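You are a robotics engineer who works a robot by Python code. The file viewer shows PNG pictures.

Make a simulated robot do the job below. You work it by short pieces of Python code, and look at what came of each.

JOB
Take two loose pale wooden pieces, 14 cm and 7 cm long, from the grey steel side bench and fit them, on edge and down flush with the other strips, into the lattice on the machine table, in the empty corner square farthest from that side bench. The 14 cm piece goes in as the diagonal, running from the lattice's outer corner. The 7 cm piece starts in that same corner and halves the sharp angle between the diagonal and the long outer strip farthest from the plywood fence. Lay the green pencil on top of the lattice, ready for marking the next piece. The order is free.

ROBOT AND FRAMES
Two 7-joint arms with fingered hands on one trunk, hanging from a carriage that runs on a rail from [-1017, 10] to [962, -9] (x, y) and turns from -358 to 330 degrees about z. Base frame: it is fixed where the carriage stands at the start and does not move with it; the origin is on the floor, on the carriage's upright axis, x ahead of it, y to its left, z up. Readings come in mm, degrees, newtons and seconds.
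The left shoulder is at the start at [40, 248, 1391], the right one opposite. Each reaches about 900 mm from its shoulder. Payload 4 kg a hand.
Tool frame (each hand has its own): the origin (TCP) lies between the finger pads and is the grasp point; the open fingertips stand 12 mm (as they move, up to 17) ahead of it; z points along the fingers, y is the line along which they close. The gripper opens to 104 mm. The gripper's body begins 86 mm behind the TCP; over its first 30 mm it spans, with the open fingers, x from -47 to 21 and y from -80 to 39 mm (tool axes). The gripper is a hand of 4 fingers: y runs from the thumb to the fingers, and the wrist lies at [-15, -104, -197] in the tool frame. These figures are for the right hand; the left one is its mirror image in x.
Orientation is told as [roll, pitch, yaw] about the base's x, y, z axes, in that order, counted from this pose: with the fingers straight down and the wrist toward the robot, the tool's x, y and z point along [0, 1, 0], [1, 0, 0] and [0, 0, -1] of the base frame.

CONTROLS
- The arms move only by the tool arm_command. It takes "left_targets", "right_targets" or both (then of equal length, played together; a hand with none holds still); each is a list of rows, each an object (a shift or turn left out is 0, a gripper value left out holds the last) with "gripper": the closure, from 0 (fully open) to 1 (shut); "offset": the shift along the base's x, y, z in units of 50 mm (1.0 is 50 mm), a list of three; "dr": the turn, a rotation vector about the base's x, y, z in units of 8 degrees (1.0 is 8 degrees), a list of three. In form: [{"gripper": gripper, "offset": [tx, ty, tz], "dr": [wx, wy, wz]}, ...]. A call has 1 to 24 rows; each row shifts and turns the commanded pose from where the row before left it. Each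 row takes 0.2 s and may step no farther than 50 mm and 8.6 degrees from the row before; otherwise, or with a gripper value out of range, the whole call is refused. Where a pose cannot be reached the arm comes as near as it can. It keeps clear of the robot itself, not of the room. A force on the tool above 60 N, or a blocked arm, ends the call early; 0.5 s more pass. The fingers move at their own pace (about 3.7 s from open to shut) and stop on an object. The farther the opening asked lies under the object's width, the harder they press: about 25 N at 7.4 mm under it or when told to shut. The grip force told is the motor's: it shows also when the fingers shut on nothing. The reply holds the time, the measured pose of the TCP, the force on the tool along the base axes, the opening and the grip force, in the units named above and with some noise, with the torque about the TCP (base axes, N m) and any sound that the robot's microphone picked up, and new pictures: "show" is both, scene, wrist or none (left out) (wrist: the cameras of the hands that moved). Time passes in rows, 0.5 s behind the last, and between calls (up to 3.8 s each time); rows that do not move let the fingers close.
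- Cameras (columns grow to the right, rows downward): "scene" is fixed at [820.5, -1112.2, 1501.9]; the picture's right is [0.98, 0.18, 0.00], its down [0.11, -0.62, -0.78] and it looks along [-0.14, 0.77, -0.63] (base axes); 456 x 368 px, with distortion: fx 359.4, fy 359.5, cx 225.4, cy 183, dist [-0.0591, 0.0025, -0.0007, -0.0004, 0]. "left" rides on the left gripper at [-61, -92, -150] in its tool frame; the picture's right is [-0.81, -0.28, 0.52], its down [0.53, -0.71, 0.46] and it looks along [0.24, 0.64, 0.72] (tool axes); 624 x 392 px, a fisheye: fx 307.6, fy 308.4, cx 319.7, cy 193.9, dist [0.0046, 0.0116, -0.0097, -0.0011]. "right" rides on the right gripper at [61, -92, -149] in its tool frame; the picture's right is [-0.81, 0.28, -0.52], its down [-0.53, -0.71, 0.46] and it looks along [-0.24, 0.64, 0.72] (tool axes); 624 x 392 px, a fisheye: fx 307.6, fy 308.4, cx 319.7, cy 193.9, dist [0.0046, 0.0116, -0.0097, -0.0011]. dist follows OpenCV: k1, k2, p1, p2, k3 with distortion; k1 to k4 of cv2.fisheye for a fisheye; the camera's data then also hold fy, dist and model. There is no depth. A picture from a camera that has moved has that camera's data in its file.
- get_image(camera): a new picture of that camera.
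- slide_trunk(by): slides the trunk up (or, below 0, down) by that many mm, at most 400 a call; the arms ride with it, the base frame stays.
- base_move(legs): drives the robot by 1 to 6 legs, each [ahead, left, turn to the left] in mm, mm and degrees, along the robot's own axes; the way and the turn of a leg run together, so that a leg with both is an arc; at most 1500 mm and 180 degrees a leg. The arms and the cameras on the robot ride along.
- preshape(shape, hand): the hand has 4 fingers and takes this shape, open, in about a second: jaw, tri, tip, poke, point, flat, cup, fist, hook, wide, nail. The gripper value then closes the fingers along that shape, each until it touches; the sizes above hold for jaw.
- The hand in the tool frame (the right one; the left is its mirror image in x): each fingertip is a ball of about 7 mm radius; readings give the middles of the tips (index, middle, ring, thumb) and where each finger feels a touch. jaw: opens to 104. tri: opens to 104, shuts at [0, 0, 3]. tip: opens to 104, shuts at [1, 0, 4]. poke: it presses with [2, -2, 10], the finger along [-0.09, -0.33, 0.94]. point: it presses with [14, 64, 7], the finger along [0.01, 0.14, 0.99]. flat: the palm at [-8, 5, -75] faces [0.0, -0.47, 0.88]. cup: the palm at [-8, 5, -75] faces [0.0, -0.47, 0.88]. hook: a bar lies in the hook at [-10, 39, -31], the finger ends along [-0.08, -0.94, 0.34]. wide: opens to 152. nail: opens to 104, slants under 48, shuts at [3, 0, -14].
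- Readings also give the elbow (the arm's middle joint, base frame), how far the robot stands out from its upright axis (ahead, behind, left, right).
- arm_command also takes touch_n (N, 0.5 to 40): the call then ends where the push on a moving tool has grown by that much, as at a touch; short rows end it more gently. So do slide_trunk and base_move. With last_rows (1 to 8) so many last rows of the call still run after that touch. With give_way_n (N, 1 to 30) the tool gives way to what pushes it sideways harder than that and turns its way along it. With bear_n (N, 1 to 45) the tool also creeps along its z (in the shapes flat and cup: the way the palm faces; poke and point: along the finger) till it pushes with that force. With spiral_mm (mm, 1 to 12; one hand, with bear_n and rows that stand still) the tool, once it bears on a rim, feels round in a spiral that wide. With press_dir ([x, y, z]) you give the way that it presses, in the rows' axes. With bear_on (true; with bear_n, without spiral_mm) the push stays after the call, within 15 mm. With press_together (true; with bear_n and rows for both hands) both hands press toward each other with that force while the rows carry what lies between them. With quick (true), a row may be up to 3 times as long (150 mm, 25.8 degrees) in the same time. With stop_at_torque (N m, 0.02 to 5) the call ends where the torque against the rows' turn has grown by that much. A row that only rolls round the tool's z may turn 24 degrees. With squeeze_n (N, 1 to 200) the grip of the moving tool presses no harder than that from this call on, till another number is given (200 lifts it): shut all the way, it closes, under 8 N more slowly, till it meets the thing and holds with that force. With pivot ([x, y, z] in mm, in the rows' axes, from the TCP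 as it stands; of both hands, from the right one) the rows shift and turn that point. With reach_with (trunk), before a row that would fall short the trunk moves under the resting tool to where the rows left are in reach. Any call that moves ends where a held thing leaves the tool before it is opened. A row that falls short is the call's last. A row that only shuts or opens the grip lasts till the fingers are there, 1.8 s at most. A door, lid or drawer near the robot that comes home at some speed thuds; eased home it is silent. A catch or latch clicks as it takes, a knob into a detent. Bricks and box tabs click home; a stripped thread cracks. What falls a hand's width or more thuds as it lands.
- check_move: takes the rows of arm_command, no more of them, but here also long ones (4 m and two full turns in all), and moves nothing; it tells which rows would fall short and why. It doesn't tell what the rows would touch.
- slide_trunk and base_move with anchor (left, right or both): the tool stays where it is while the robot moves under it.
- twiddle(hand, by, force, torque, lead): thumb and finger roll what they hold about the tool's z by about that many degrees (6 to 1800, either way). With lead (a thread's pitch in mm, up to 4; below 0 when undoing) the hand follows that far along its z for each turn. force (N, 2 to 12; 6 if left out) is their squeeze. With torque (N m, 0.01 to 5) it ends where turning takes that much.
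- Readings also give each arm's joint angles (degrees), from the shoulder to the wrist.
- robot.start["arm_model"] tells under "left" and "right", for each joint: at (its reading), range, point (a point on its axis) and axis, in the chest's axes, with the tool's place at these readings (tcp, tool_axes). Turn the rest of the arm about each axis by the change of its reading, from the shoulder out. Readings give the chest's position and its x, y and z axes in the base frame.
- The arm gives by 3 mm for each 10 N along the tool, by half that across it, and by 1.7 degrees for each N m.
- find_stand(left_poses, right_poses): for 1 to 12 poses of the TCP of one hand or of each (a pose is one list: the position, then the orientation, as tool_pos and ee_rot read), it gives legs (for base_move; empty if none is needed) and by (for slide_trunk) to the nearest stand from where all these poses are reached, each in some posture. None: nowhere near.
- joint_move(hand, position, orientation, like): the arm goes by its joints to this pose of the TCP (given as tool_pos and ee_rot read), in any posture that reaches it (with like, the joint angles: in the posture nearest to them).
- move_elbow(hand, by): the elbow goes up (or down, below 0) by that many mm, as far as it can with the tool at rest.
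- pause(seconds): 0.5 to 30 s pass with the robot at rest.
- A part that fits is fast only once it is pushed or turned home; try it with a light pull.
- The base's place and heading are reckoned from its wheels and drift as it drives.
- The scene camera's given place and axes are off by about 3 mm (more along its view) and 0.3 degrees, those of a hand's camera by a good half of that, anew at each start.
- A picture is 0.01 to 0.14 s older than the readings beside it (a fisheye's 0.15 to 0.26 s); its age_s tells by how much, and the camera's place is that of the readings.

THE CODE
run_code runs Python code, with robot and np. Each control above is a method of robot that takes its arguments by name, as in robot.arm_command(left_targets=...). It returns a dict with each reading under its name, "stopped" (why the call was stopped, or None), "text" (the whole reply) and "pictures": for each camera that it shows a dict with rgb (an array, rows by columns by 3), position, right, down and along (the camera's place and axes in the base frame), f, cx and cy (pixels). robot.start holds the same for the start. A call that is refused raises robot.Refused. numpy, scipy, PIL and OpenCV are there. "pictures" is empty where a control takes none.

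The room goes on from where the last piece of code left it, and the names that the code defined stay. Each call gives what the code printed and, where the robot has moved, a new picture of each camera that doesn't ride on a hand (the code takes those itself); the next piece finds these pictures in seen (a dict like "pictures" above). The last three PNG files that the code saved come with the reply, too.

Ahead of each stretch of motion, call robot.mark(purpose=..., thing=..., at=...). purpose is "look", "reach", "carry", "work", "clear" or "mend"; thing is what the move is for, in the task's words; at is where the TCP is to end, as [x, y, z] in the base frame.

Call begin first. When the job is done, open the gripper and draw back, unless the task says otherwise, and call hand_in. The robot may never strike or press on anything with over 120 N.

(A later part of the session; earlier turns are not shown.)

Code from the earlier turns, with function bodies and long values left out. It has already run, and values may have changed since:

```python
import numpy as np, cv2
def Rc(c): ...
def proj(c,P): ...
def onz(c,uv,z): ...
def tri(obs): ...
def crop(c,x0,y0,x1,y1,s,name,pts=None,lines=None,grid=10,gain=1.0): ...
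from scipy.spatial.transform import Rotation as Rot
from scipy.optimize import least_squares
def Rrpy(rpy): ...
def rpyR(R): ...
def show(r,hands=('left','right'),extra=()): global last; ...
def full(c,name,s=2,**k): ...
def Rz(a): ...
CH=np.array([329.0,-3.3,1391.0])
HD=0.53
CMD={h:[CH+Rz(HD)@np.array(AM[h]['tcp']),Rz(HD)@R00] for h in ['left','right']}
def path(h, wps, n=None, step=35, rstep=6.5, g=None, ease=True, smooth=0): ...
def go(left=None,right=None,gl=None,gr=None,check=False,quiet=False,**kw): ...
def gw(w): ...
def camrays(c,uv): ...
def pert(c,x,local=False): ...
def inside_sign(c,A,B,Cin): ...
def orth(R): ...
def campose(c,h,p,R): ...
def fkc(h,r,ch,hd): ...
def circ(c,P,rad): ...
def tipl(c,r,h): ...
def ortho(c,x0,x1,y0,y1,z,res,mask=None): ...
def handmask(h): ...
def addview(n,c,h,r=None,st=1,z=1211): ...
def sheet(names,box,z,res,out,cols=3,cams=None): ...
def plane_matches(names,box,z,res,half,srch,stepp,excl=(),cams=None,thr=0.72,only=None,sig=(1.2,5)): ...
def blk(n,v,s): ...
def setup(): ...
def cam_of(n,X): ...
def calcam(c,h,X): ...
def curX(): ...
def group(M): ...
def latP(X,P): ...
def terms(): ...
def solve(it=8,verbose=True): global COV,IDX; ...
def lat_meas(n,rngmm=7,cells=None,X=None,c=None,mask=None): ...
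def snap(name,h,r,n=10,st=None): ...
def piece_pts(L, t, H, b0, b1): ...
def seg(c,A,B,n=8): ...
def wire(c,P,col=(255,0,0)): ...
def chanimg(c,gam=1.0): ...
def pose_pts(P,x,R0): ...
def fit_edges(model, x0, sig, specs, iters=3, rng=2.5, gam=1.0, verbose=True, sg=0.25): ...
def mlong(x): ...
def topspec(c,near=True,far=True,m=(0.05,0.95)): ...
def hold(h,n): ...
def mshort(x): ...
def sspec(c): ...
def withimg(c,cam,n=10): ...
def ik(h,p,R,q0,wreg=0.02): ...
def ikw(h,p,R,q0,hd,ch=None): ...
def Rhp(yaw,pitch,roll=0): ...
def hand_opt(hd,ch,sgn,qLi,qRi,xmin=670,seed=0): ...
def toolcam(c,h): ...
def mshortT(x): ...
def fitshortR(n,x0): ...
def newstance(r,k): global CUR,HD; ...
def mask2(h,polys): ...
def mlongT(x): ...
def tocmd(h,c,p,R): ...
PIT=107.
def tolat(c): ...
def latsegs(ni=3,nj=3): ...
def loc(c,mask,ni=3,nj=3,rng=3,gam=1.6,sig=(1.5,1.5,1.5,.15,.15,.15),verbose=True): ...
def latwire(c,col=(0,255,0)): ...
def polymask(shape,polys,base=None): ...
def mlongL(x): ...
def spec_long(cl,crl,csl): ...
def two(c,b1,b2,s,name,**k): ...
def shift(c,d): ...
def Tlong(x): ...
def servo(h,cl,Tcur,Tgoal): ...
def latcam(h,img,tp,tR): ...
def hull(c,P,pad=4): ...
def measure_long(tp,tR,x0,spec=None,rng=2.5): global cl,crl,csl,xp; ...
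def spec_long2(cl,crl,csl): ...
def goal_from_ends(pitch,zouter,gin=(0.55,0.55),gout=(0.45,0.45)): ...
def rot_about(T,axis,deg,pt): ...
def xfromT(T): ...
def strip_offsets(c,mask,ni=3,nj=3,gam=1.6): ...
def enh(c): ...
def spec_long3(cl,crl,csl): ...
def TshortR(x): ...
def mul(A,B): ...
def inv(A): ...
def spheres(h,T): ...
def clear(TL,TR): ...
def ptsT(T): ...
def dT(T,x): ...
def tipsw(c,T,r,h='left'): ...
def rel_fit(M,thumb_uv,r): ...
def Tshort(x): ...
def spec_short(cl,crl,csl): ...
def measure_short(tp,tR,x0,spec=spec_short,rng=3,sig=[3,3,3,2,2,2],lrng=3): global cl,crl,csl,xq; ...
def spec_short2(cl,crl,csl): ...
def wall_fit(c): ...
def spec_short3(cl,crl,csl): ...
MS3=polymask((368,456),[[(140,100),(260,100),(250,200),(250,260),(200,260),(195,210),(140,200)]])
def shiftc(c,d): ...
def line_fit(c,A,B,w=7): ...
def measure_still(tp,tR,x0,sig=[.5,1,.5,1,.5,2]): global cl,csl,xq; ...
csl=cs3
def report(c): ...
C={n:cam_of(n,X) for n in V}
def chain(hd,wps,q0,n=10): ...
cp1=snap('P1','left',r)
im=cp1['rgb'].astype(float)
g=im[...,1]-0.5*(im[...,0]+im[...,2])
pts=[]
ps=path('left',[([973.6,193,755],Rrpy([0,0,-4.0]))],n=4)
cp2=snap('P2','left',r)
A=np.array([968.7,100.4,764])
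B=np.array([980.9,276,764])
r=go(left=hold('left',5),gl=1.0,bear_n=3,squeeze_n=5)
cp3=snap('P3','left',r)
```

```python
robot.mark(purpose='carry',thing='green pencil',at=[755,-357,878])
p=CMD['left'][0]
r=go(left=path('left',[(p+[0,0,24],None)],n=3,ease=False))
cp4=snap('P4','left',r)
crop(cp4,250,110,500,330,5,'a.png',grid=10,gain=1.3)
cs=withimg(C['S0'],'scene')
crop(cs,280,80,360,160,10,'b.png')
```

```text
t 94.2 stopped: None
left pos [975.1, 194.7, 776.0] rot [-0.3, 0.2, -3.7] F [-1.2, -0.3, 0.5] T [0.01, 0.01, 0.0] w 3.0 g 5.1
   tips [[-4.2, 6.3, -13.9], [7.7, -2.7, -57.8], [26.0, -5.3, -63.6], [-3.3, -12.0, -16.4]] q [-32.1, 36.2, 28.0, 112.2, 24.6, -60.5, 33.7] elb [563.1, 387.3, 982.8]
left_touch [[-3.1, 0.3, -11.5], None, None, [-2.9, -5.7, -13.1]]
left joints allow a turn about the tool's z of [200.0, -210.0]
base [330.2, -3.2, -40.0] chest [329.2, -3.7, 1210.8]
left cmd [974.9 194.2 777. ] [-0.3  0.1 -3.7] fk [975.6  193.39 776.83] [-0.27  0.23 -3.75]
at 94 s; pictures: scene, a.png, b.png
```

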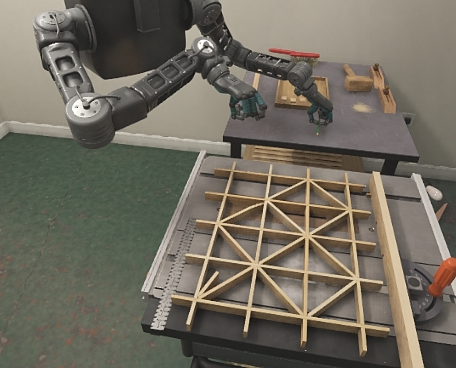

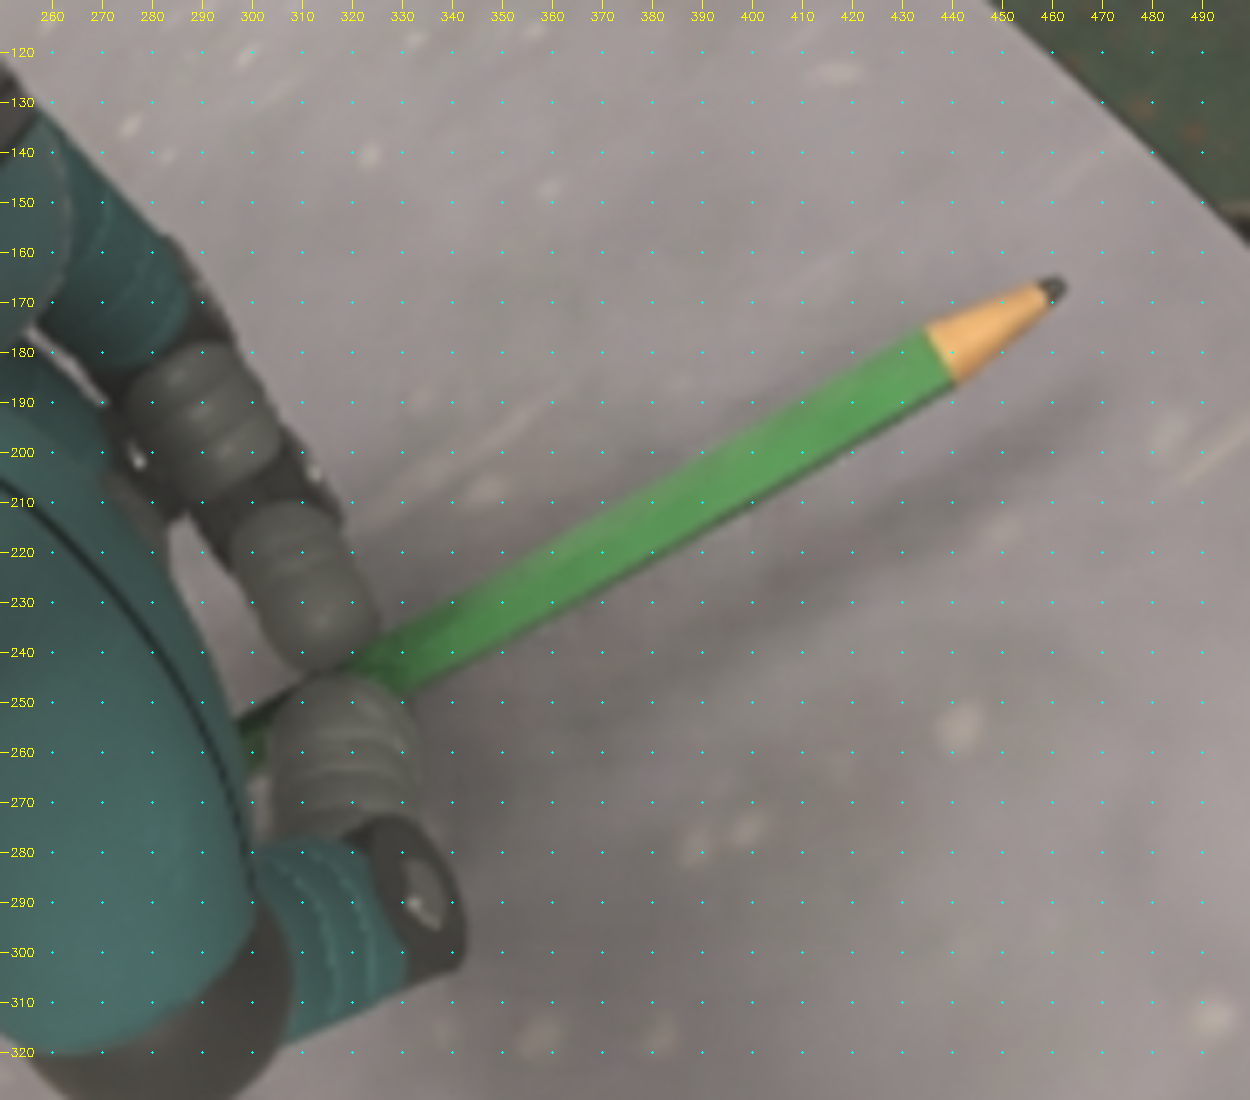

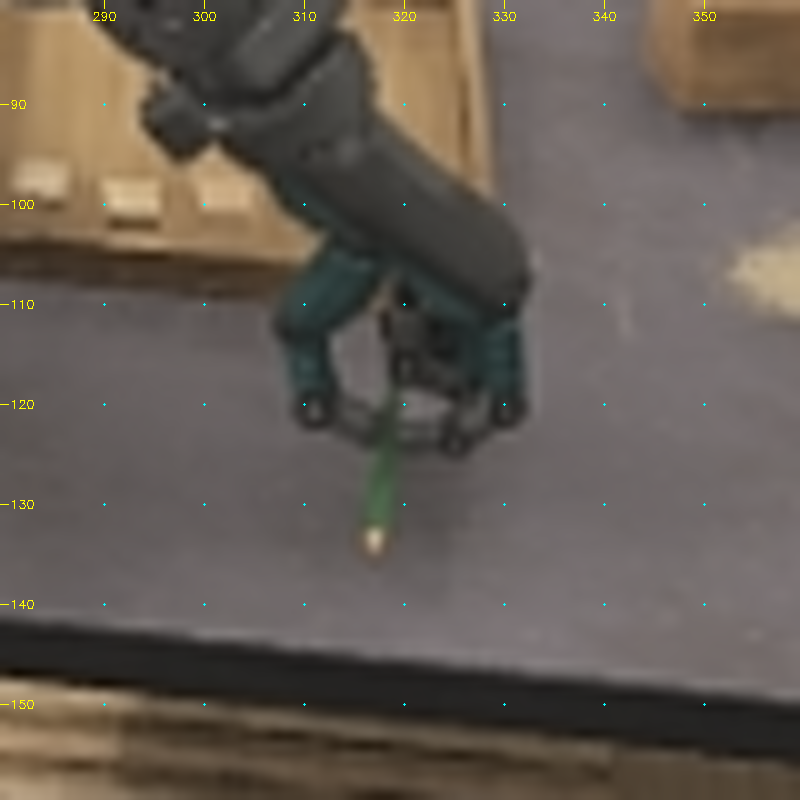

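```python
def ray_tool(c,uv):
    P=np.ravel(onz(c,uv,700)); d=P-c['position']; d/=np.linalg.norm(d)
    return c['tR'].T@(c['position']-c['tp']), c['tR'].T@d
# tip on bench at pinch
t3=cp3['tR'].T@(np.ravel(onz(cp3,(456.3,156),764))-cp3['tp']); print('tip at pinch',t3)
m3=cp3['tR'].T@(np.ravel(onz(cp3,(330,239.5),764))-cp3['tp']); print('mid at pinch',m3)
o,d=ray_tool(cp4,(462.5,165.7))
for z in (-16,-13,-11,-8,-5):
    print(z,o+d*(z-o[2])/d[2])
print('scene pred',[np.round(proj(cs,cp4['tp']+cp4['tR']@(o+d*(z-o[2])/d[2])),1) for z in (-16,-11,-5)])
c5=withimg(cp4,'left')
def tippx(c):
    im=c['rgb'].astype(float); m=(im[...,0]-im[...,2]>45); m[:, :400]=0; m[:,520:]=0; m[:120]=0; m[230:]=0
    v,u=np.nonzero(m); return round(u.mean(),2),round(v.mean(),2),len(u)
print(tippx(cp3),tippx(cp4),tippx(c5))
# plan
for back in (-25,-30,-35):
    Z=Rz(-back); pl=CH+Z@(np.array([755,-357,925.])-CH); 
    print(back,pl, 'right hand', CH+Rz(back)@(CMD['right'][0]-CH))
    for yaw in (-75,-90):
        chain(HD,[([960,130,880],Rrpy([0,0,-14])),(pl,Rrpy([0,0,yaw-back])),(pl-[0,0,47],Rrpy([0,0,yaw-back]))],last['left_joint angles'])
```

```text
tip at pinch [-94.66   0.56 -10.24]
mid at pinch [-10.86  -1.82 -10.59]
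-16 [-92.62 -10.21 -16.  ]
-13 [-93.31  -8.38 -13.  ]
-11 [-93.77  -7.16 -11.  ]
-8 [-94.45  -5.32  -8.  ]
-5 [-95.14  -3.49  -5.  ]
scene pred [array([316.2, 133.5]), array([316.8, 134.9]), array([317.5, 136.5])]
(np.float64(440.82), np.float64(166.55), 218) (np.float64(446.56), np.float64(175.46), 227) (np.float64(446.48), np.float64(175.51), 224)
-25 [ 864.41 -144.3   925.  ] right hand [ 604.16 -394.45 1010.  ]
-39.97796482302676 [960. 130. 880.] [  0.   0. -14.] q [-30.  44.  31. 125.  34. -73.  32.] e 0.0 m 19.0 minm 19.0 elbow [ 604.  399. 1004.]
-39.97796482302676 [ 864.41 -144.3   925.  ] [  0.   0. -50.] q [ 16.  41. -18. 124.  33. -84.  26.] e 0.0 m 19.7 minm 14.6 elbow [726. 256. 977.]
-39.97796482302676 [ 864.41 -144.3   878.  ] [  0.   0. -50.] q [ 11.  41. -20. 121.  30. -78.  25.] e 0.0 m 22.5 minm 19.9 elbow [710. 267. 968.]
-39.97796482302676 [960. 130. 880.] [  0.   0. -14.] q [-30.  44.  31. 125.  34. -73.  32.] e 0.0 m 19.0 minm 19.0 elbow [ 604.  399. 1004.]
-39.97796482302676 [ 864.41 -144.3   925.  ] [  0.   0. -65.] q [ 16.  45. -17. 122.  46. -78.  11.] e 0.0 m 22.5 minm 15.7 elbow [735. 269. 992.]
-39.97796482302676 [ 864.41 -144.3   878.  ] [  0.   0. -65.] q [ 12.  44. -19. 119.  43. -72.   9.] e 0.0 m 25.3 minm 22.7 elbow [720. 277. 981.]
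-30 [874.61 -97.19 925.  ] right hand [ 569.08 -416.86 1010.  ]
-39.97796482302676 [960. 130. 880.] [  0.   0. -14.] q [-30.  44.  31. 125.  34. -73.  32.] e 0.0 m 19.0 minm 19.0 elbow [ 604.  399. 1004.]
-39.97796482302676 [874.61 -97.19 925.  ] [  0.   0. -45.] q [  8.  47. -11. 128.  35. -83.  29.] e 0.0 m 15.6 minm 13.8 elbow [716. 300. 991.]
-39.97796482302676 [874.61 -97.19 878.  ] [  0.   0. -45.] q [  3.  46. -12. 125.  31. -76.  29.] e 0.0 m 18.5 minm 15.8 elbow [699. 308. 982.]
-39.97796482302676 [960. 130. 880.] [  0.   0. -14.] q [-30.  44.  31. 125.  34. -73.  32.] e 0.0 m 19.0 minm 19.0 elbow [ 604.  399. 1004.]
-39.97796482302676 [874.61 -97.19 925.  ] [  0.   0. -60.] q [  7.  51.  -9. 126.  48. -76.  14.] e 0.0 m 18.4 minm 15.2 elbow [ 724.  316. 1009.]
-39.97796482302676 [874.61 -97.19 878.  ] [  0.   0. -60.] q [  3.  50. -11. 123.  44. -70.  13.] e 0.0 m 21.3 minm 18.6 elbow [708. 321. 998.]
-35 [880.67 -49.37 925.  ] right hand [ 532.18 -436.12 1010.  ]
-39.97796482302676 [960. 130. 880.] [  0.   0. -14.] q [-30.  44.  31. 125.  34. -73.  32.] e 0.0 m 19.0 minm 19.0 elbow [ 604.  399. 1004.]
-39.97796482302676 [880.67 -49.37 925.  ] [  0.   0. -40.] q [ -3.  52.  -0. 132.  37. -80.  33.] e 0.0 m 11.7 minm 11.7 elbow [ 698.  344. 1008.]
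-39.97796482302676 [880.67 -49.37 878.  ] [  0.   0. -40.] q [ -8.  50.  -3. 129.  32. -74.  32.] e 0.0 m 14.8 minm 12.0 elbow [680. 348. 998.]
-39.97796482302676 [960. 130. 880.] [  0.   0. -14.] q [-30.  44.  31. 125.  34. -73.  32.] e 0.0 m 19.0 minm 19.0 elbow [ 604.  399. 1004.]
-39.97796482302676 [880.67 -49.37 925.  ] [  0.   0. -55.] q [ -6.  56.   3. 129.  50. -72.  17.] e 0.0 m 14.6 minm 13.9 elbow [ 704.  360. 1031.]
-39.97796482302676 [880.67 -49.37 878.  ] [  0.   0. -55.] q [ -9.  54.  -0. 126.  45. -67.  16.] e 0.0 m 17.6 minm 14.8 elbow [ 689.  362. 1018.]
at 94 s; pictures: none, as the robot has not moved
```

```python
r=robot.pause(seconds=1.0); show(r,['left'])
c5=withimg(cp4,'left'); print(tippx(cp4),tippx(c5))
d=np.abs(c5['rgb'].astype(float)-cp4['rgb'].astype(float))
o=dict(c5); o['rgb']=np.clip(d*8,0,255).astype(np.uint8)
crop(o,250,110,500,330,4,'a.png',grid=0)
```

```text
t 95.2 stopped: None
left pos [975.0, 194.6, 775.7] rot [-0.3, 0.2, -3.7] F [-0.7, -0.4, -0.2] T [0.01, -0.01, -0.01] w 3.0 g 5.1
   tips [[-4.2, 6.3, -13.9], [7.7, -2.7, -57.8], [26.0, -5.3, -63.6], [-3.3, -12.0, -16.4]] q [-32.1, 36.2, 28.0, 112.2, 24.6, -60.5, 33.7] elb [563.1, 387.3, 982.8]
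left_mean force [-0.14, -0.03, -0.12]
left_touch [[-2.5, -0.2, -11.0], None, None, [-3.5, -5.9, -13.2]]
right_mean force [0.08, -0.02, 0.04]
base [330.2, -3.2, -40.0] chest [329.2, -3.7, 1210.8]
(np.float64(446.56), np.float64(175.46), 227) (np.float64(446.52), np.float64(175.53), 227)
at 95 s; pictures: scene, a.png
```

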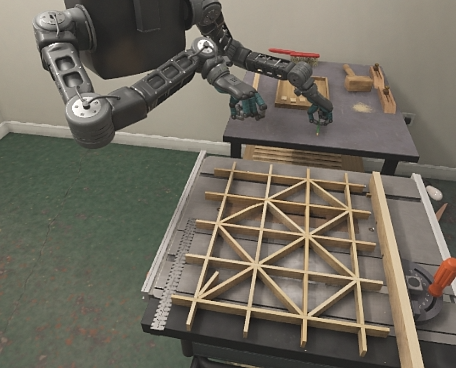

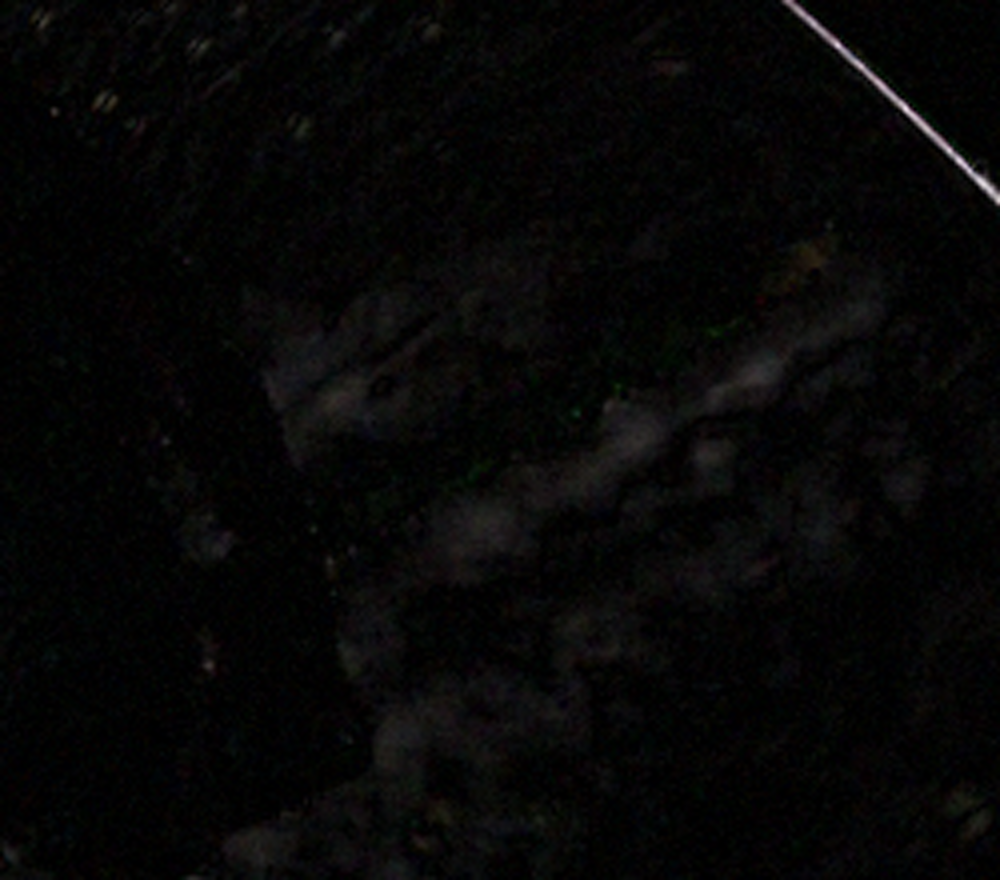

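```python
back=-30
pl=CH+Rz(-back)@(np.array([768,-357,922.])-CH); print(pl)
ps=path('left',[([962,150,860],Rrpy([0,0,-12])),(pl,Rrpy([0,0,-85-back]))],n=14,smooth=3)
rc=go(left=ps,check=True)
if 'every row is in reach' in rc['text']:
    robot.mark(purpose='carry',thing='green pencil',at=[768,-357,878])
    r=go(left=ps)
    c5=withimg(cp4,'left',n=3); print(tippx(c5))
    full(c5,'a.png')
```

```text
[885.87 -90.69 922.  ]
every row is in reach
left fingertips at the last pose, as now bent (base frame): [[886.0, -98.0, 935.0], [890.0, -84.0, 978.0], [903.0, -72.0, 985.0], [876.0, -82.0, 937.0]]
t 98.5 stopped: None
left pos [884.9, -90.6, 921.8] rot [0.4, 0.2, -55.2] F [-0.7, -0.8, 0.1] T [0.0, 0.01, -0.01] w 2.6 g 5.3
   tips [[-5.2, 5.3, -14.1], [7.7, -2.7, -57.8], [26.0, -5.3, -63.6], [-3.6, -12.3, -15.1]] q [7.0, 52.0, -9.3, 125.3, 45.2, -75.5, 18.9] elb [721.3, 321.0, 1012.2]
left_touch [[-2.0, -0.5, -10.2], None, None, [-3.1, -6.9, -11.5]]
left joints allow a turn about the tool's z of [200.0, -60.0]
base [330.2, -3.2, -40.0] chest [329.1, -3.5, 1210.6]
left cmd [885.87 -90.69 922.  ] [  0.   0. -55.] fk [885.33 -91.29 922.04] [  0.41   0.07 -55.19]
(np.float64(447.89), np.float64(176.69), 192)
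at 98 s; pictures: scene, a.png
```

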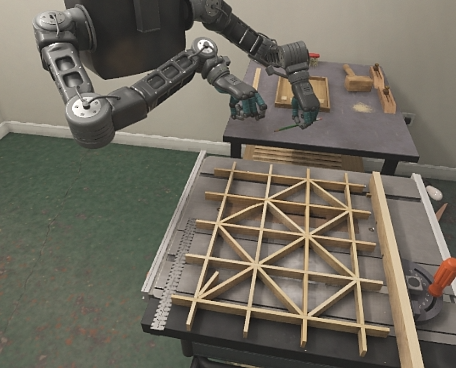

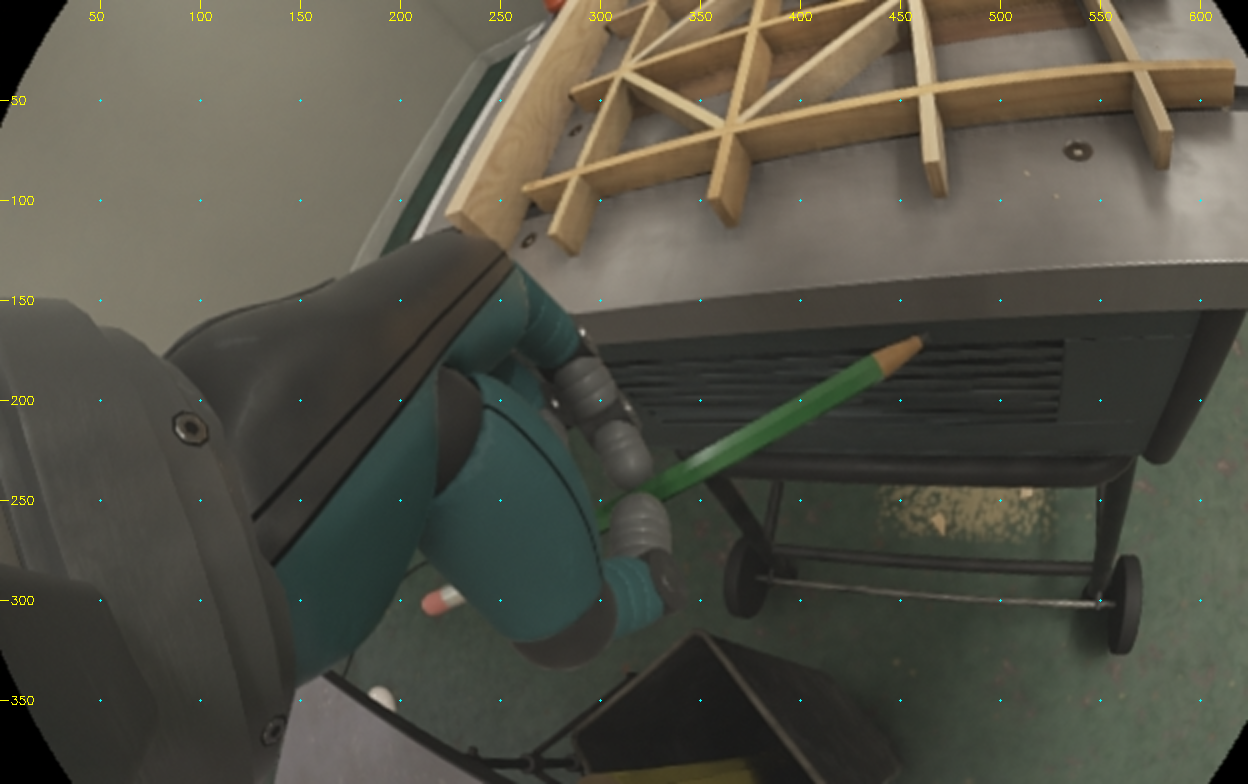

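```python
r=robot.base_move(legs=[[0,0,-30]]); show(r,['left'])
newstance(r,4)
cp5=snap('P5','left',r)
print(HD,CMD['left'][0],rpyR(CMD['left'][1]),cp5['tp'],rpyR(cp5['tR']))
full(cp5,'a.png')
cs=withimg(C['S0'],'scene')
crop(cs,200,120,310,220,9,'b.png')
```

```text
t 100.2 stopped: None
left pos [763.3, -360.1, 921.1] rot [0.3, 0.2, -85.7] F [0.3, 0.3, 0.6] T [0.01, -0.02, 0.0] w 2.6 g 4.3
   tips [[-5.2, 5.3, -14.1], [7.7, -2.7, -57.8], [26.0, -5.3, -63.6], [-3.6, -12.3, -15.1]] q [6.9, 52.1, -9.3, 125.4, 45.2, -75.5, 18.9] elb [833.2, 76.3, 1009.9]
left_touch [[-1.5, 0.8, -9.8], None, None, [-3.0, -6.8, -11.9]]
base [328.4, -3.0, -70.5] chest [328.8, -4.0, 1210.6]
-70.48877532477073 [ 763.13 -360.69  922.  ] [  0.     0.   -85.51] [ 763.14 -360.43  922.12] [  0.58   0.07 -85.64]
at 100 s; pictures: scene, a.png, b.png
```

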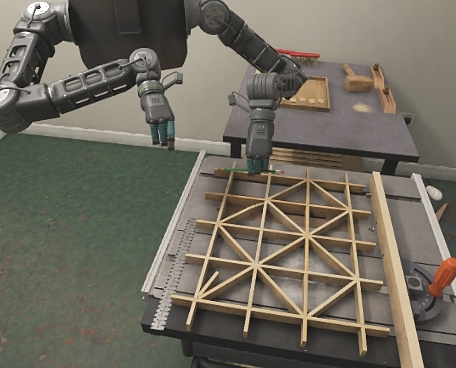

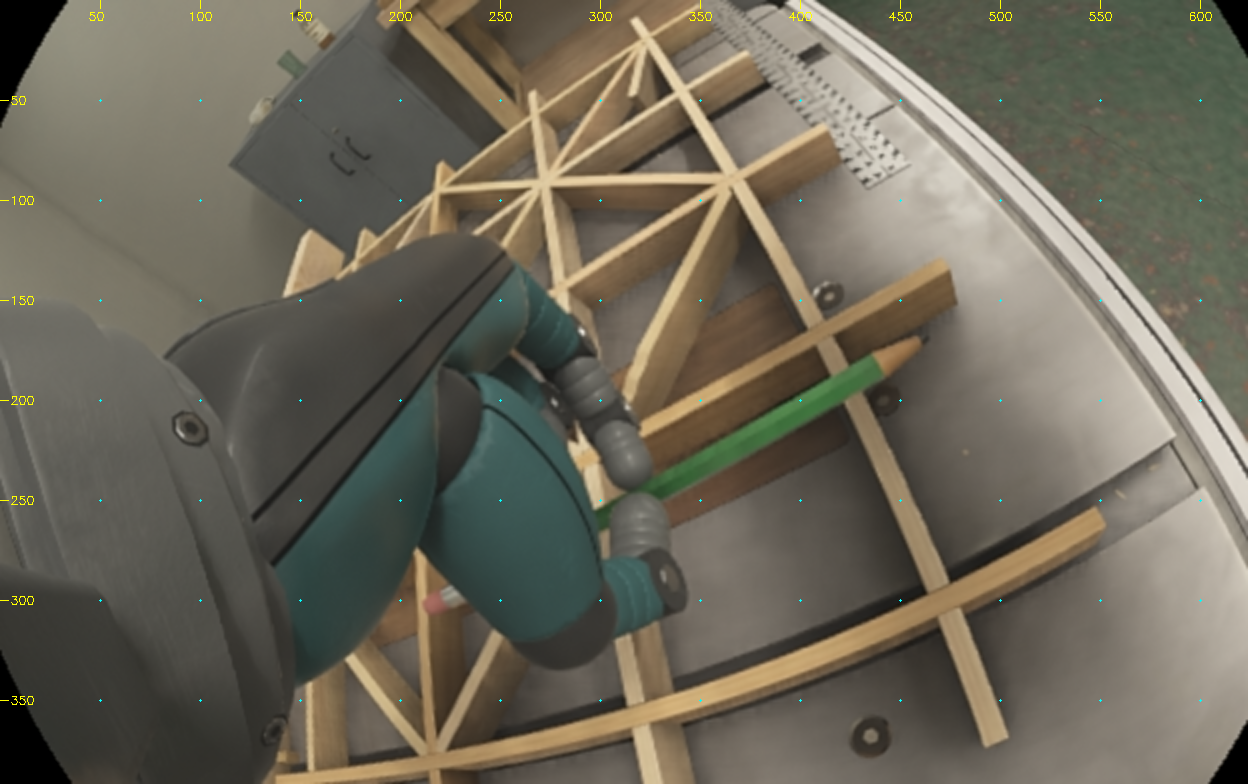

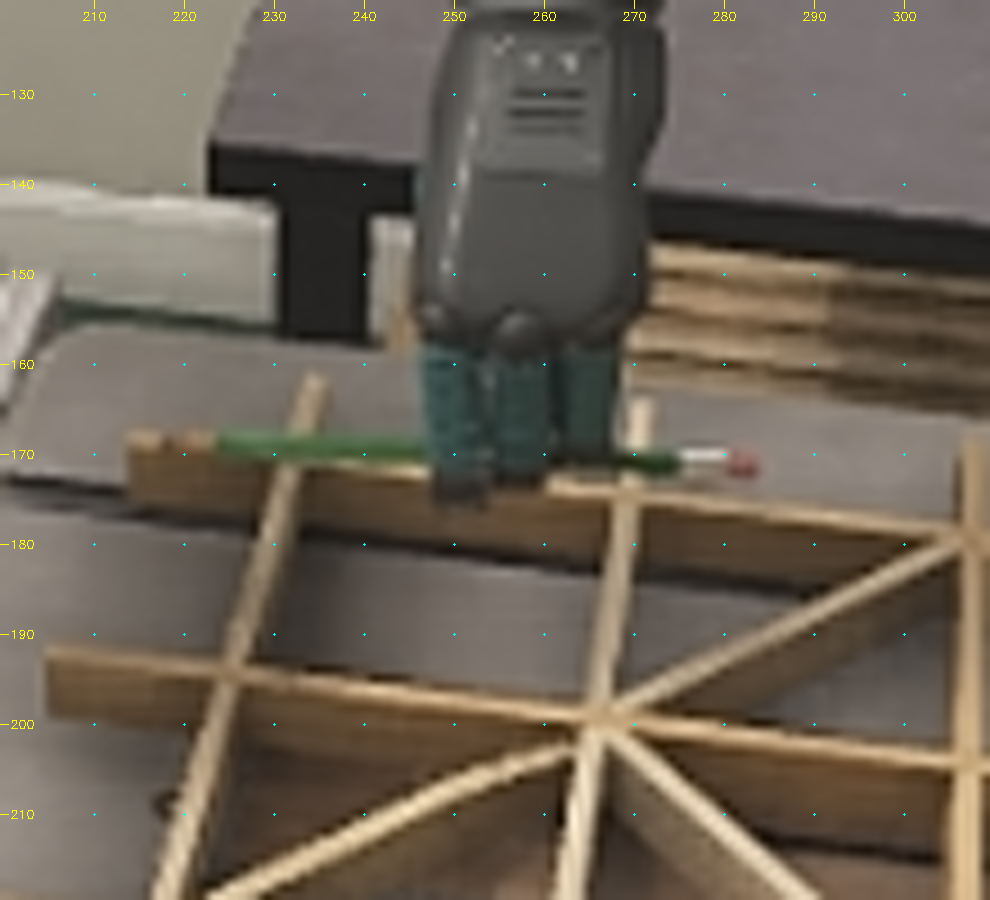

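```python
cl=tolat(cp5)
# coarse alignment by crossings
obs={(0,4):(471,298),(0,3):(410.5,166),(0,2):(365.5,89),(1,4):(320,357),(2,4):(216.5,381),(0,0):(323,18),(1,1):(272,91)}
def f(y):
    q=pert(cl,y); return np.r_[np.concatenate([np.ravel(proj(q,np.array([i*PIT,j*PIT,0.])))-uv for (i,j),uv in obs.items()]),y/np.array([6,6,3,.3,.3,1])]
y=least_squares(f,np.zeros(6)).x; print(y,np.round(f(y),1))
cl=pert(cl,y)
HAND2=[(0,140),(90,165),(220,110),(260,118),(300,165),(335,225),(470,160),(472,178),(340,255),(348,300),(290,340),(210,285),(150,345),(130,391),(0,391)]
mk=polymask((392,624),[HAND2]); print(mk[300,100],mk[100,400])
cl=loc(cl,mk,ni=3,nj=4,sig=(3,3,3,.3,.3,.3))
# tool pose in lattice frame through the fixed mount
Rrel=Rc(cl).T@Rc(cp5)
cl['tR']=Rrel@cp5['tR']; cl['tp']=cl['position']+Rrel@(cp5['tp']-cp5['position'])
print('tool in lattice',cl['tp'],rpyR(cl['tR']))
s2=loc(withimg(csl,'scene',n=20),MS3,sig=(5,5,1,.1,.1,.8),ni=3,nj=2)
for nm,u1,u2 in (('tip',(464.3,168),(217.3,168.8)),('end',(211.5,303.5),(283.8,171.3))):
    print(nm,tri([(cl,u1),(s2,u2)]))
crop(cl,190,130,490,340,4,'a.png',pts=cl['pts'],grid=10)
print([ (k,np.round(proj(s2,np.array([k[0]*PIT,k[1]*PIT,0.])),1)) for k in [(0,3),(1,3),(0,4),(1,4),(2,4)]])
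print('grip',cl['tp']+cl['tR']@np.array([-3,-3.3,-10.7]))
```

```text
[ 4.24  3.13 -0.17  0.03 -0.07  1.16] [ 1.2  1.  -0.7 -0.3  1.1 -0.1 -0.6 -0.4  0.4 -1.2 -1.   0.9 -0.8  0.2  0.7  0.5 -0.1  0.1 -0.2  1.2]
0 1
loc [-0.64 -0.43 -0.27 -0.02 -0.01  0.26  0.14] 408 med 0.095
tool in lattice [ 67.81 374.38  37.1 ] [  0.65   0.08 -84.3 ]
loc [ 0.33  0.06  0.14 -0.01  0.02  0.02 -0.01] 207 med 0.089
tip (array([-28.64, 370.89,  42.52]), [array([ 2.05, -1.61]), array([0.52, 0.12])])
end (array([147.93, 384.04,  52.08]), [array([ 4.2 , -2.18]), array([ 0.99, -0.8 ])])
[((0, 3), array([224.9, 194.2])), ((1, 3), array([265.4, 199.2])), ((0, 4), array([231.8, 170.2])), ((1, 4), array([269.2, 174.4])), ((2, 4), array([307.5, 178.7]))]
grip [ 64.37 377.34  47.77]
at 100 s; pictures: a.png
```

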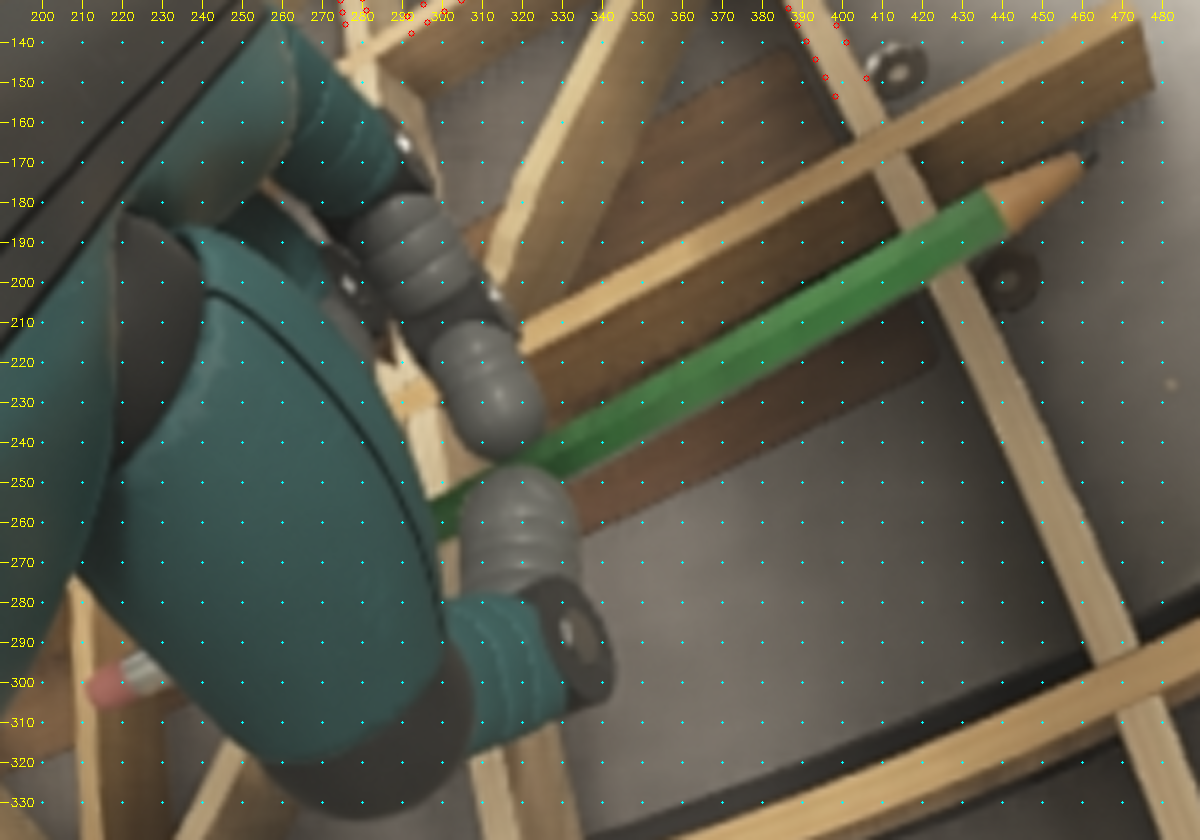

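```python
p,R=CMD['left']; Rn=Rot.from_rotvec(np.radians([0,2.8,0])).as_matrix()@R
gp=np.array([-3,-3.3,-10.7]); pg=p+R@gp
tgt=pg+np.array([-3,-1,-43.3])-Rn@gp
print(tgt)
robot.mark(purpose='carry',thing='green pencil',at=tgt.round().tolist())
fr=[0.15,0.42,0.67,0.84,0.94,1.0]
ps=[[p+a*(tgt-p),Rot.from_rotvec(np.radians([0,2.8*min(1,a/0.84),0])).as_matrix()@R] for a in fr]
r=go(left=ps)
cp6=snap('P6','left',r)
c6=dict(cp6); c6['position']=cl['position']+Rrel@(cp6['position']-cp5['position']); c6['right'],c6['down'],c6['along']=(Rrel@Rc(cp6).T).T
c6['tp']=cl['tp']+Rrel@(cp6['tp']-cp5['tp']); c6['tR']=Rrel@cp6['tR']
print('grip by fk',c6['tp']+c6['tR']@gp)
c6=loc(c6,mk,ni=3,nj=4,sig=(2,2,2,.3,.3,.3)); print('grip by cam',c6['tp']+c6['tR']@gp)
full(c6,'a.png')
cs=withimg(s2,'scene'); crop(cs,200,130,310,220,9,'b.png')
```

```text
[ 759.61 -361.69  878.55]
t 101.7 stopped: None
left pos [759.3, -360.2, 878.9] rot [-2.6, 0.4, -85.7] F [-0.1, -1.0, 0.3] T [0.0, 0.05, -0.02] w 2.6 g 4.9
   tips [[-5.2, 5.3, -14.1], [7.7, -2.7, -57.8], [26.0, -5.3, -63.6], [-3.6, -12.3, -15.1]] q [2.8, 50.2, -10.0, 122.0, 44.4, -69.5, 17.3] elb [820.9, 87.1, 1001.7]
left_touch [[-2.1, 0.1, -9.6], None, None, [-2.8, -7.1, -12.1]]
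left joints allow a turn about the tool's z of [200.0, -70.0]
base [328.4, -3.0, -70.5] chest [329.2, -3.6, 1210.6]
left cmd [ 759.61 -361.69  878.55] [ -2.79   0.22 -85.52] fk [ 758.23 -361.1   879.79] [ -2.56   0.26 -85.77]
grip by fk [ 61.11 376.43   5.89]
loc [ 0.89 -2.16  3.06  0.23 -0.25 -0.33  0.23] 215 med 0.122
grip by cam [ 62.14 374.49   8.87]
at 102 s; pictures: scene, a.png, b.png
```

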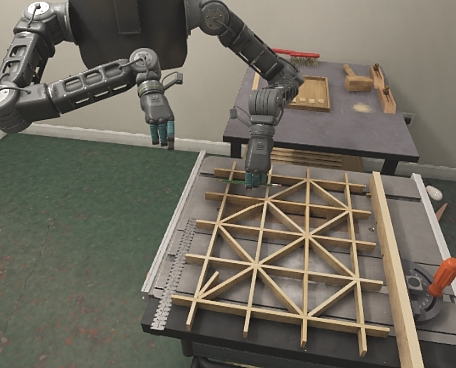

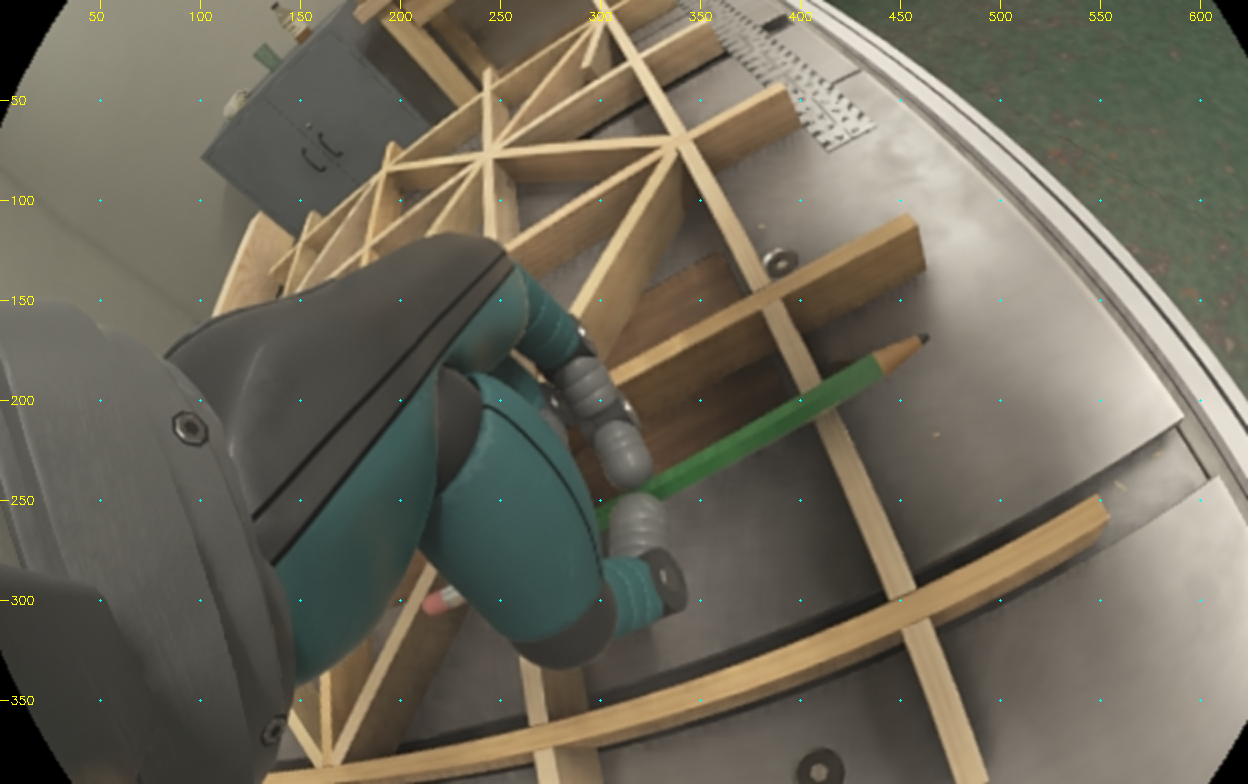

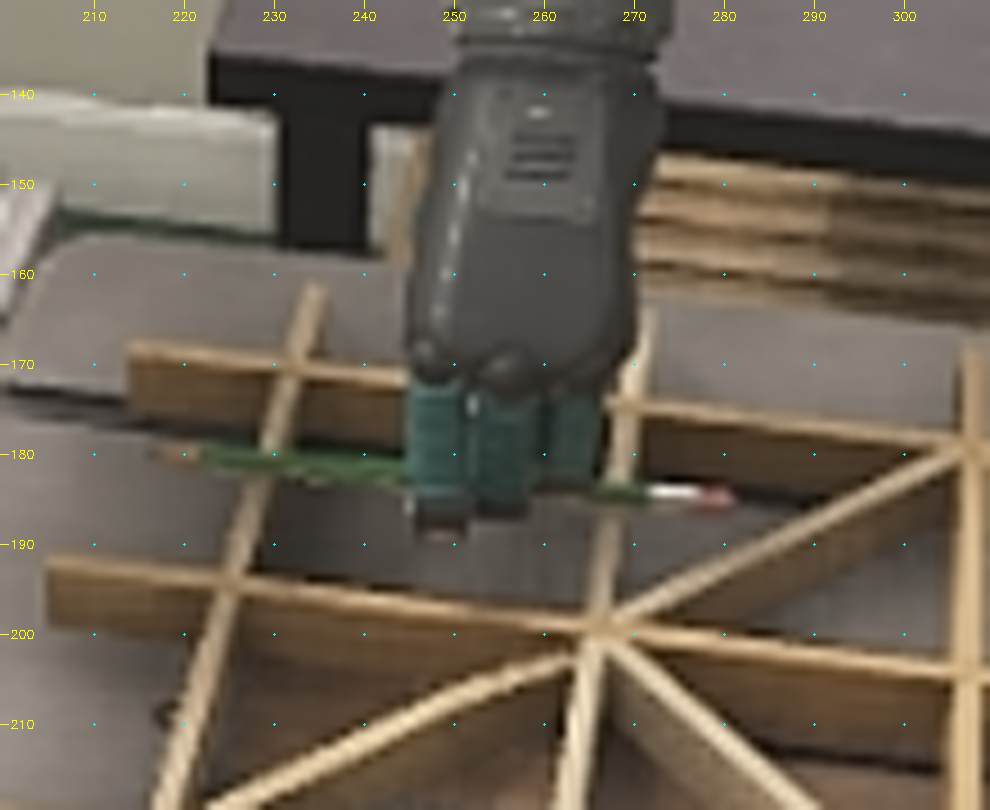

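```python
def greenline(c,us,vf,hw):
    im=c['rgb'].astype(float); g=(im[...,1]-0.5*(im[...,0]+im[...,2]))/(im.mean(2)+5); g2=(im[...,1]-im[...,0])/(im.mean(2)+5); o=[]
    for u in us:
        v0=int(round(vf(u))); vv=np.arange(v0-hw,v0+hw+1); w=g2[vv,u]-np.sort(g2[vv,u])[2]; w=np.clip(w/w.max()*1.3-0.3,0,1)
        o.append((u,(w*vv).sum()/w.sum()))
    return np.array(o)
crop(c6,350,125,500,325,5,'a.png',grid=10,lines=[seg(c6,np.array([0,300,0.]),np.array([0,450,0.])),seg(c6,np.array([-30,3*PIT,0.]),np.array([60,3*PIT,0.])),seg(c6,np.array([-30,4*PIT,0.]),np.array([60,4*PIT,0.]))])
cs=withimg(s2,'scene',n=30)
crop(cs,210,160,290,205,15,'b.png',grid=10,lines=[seg(cs,np.array([0,300,0.]),np.array([0,450,0.])),seg(cs,np.array([-30,3*PIT,0.]),np.array([160,3*PIT,0.])),seg(cs,np.array([-30,4*PIT,0.]),np.array([160,4*PIT,0.]))])
for c,L in ((c6,greenline(c6,range(345,435,5),lambda u:237-(u-340)*0.56,11)),(cs,greenline(cs,[223,224,225,233,235,237,239,241],lambda u:180.3+(u-222)*0.075,3))):
    P=np.array([np.ravel(onz(c,p,0)) for p in L]); k=np.polyfit(P[:,0],P[:,1],1); print(k,c['position'])
```

```text
[  0.07 365.1 ] [  0.6  457.13 151.57]
[  0.08 380.68] [ 133.19 -383.35  619.51]
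at 102 s; pictures: a.png, b.png
```

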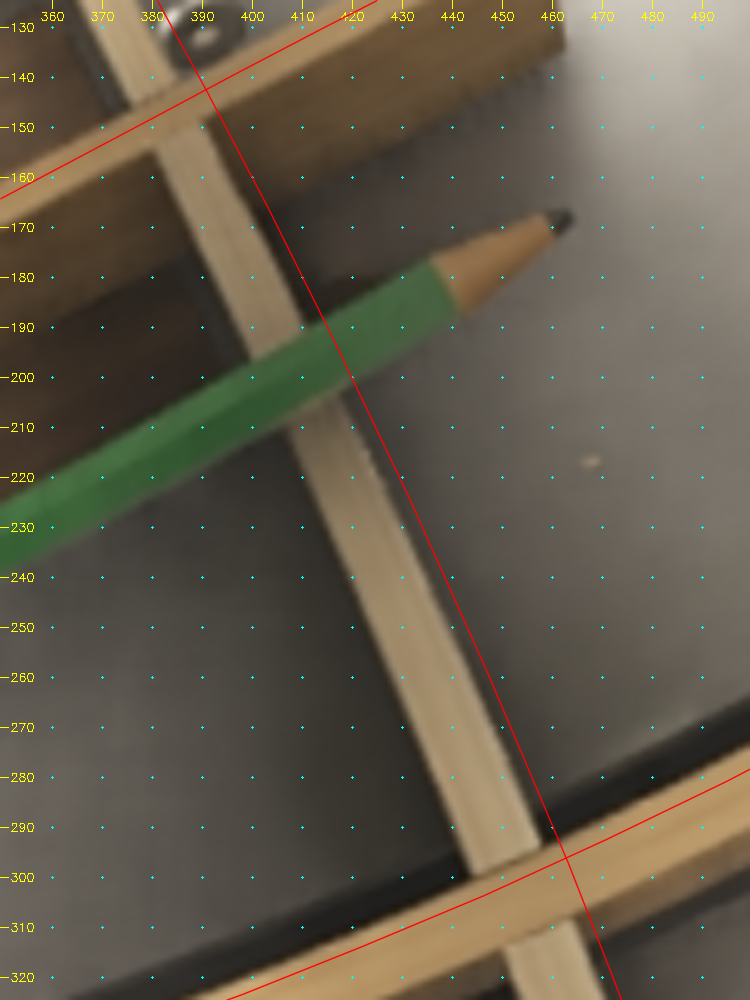

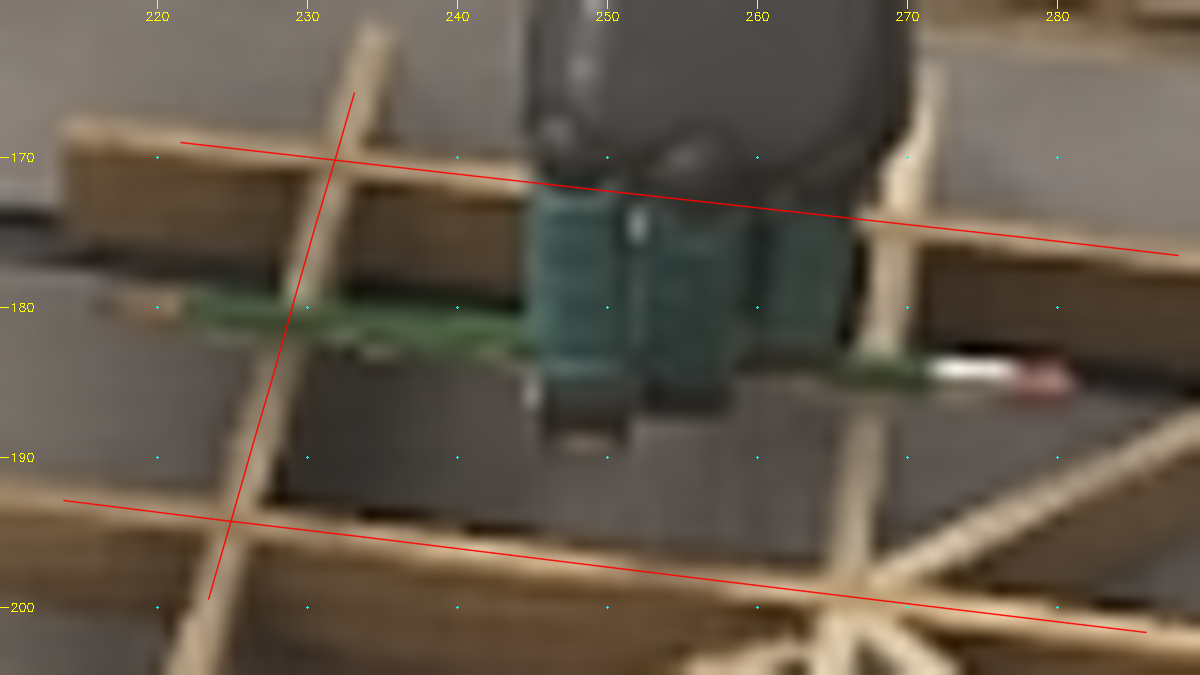

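```python
obs={(0,4):(454,303),(0,3):(383.2,146),(0,2):(339,71),(1,4):(270,369),(2,4):(165,386),(1,1):(243.5,76)}
def f(y):
    q=pert(c6,y); return np.r_[np.concatenate([np.ravel(proj(q,np.array([i*PIT,j*PIT,0.])))-uv for (i,j),uv in obs.items()]),y/np.array([10,10,10,1,1,1])]
y=least_squares(f,np.zeros(6)).x; print(y,np.round(f(y),1))
c7=loc(pert(c6,y),mk,ni=3,nj=4,rng=2,sig=(3,3,3,.5,.5,.5))
def settool(c,cw):
    Q=Rc(c).T@Rc(cw); c['tR']=Q@cw['tR']; c['tp']=c['position']+Q@(cw['tp']-cw['position'])
settool(c7,cp6); print('grip',c7['tp']+c7['tR']@gp, rpyR(c7['tR']))
q=pert(c6,y); settool(q,cp6); print('grip manual',q['tp']+q['tR']@gp)
crop(c7,100,0,624,392,2,'a.png',pts=c7['pts'],grid=50,lines=[(seg(c7,np.array([i*PIT,0,0.]),np.array([i*PIT,470,0.]),40),(0,255,0)) for i in range(3)]+[(seg(c7,np.array([-50,j*PIT,0.]),np.array([250,j*PIT,0.]),40),(0,255,0)) for j in range(5)])
```

```text
[-4.78 -1.61 -3.12 -0.24 -0.06 -0.65] [ 0.5  0.7 -0.8  0.9  1.  -1.7  0.2 -1.6 -0.4  0.3 -0.6  1.4 -0.5 -0.2 -0.3 -0.2 -0.1 -0.7]
loc [ 0.46 -0.35  0.95  0.07  0.29  0.18  0.13] 410 med 0.102
grip [ 56.57 371.6    6.71] [ -2.36   0.28 -85.12]
grip manual [ 56.57 371.6    6.16]
at 102 s; pictures: a.png
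```

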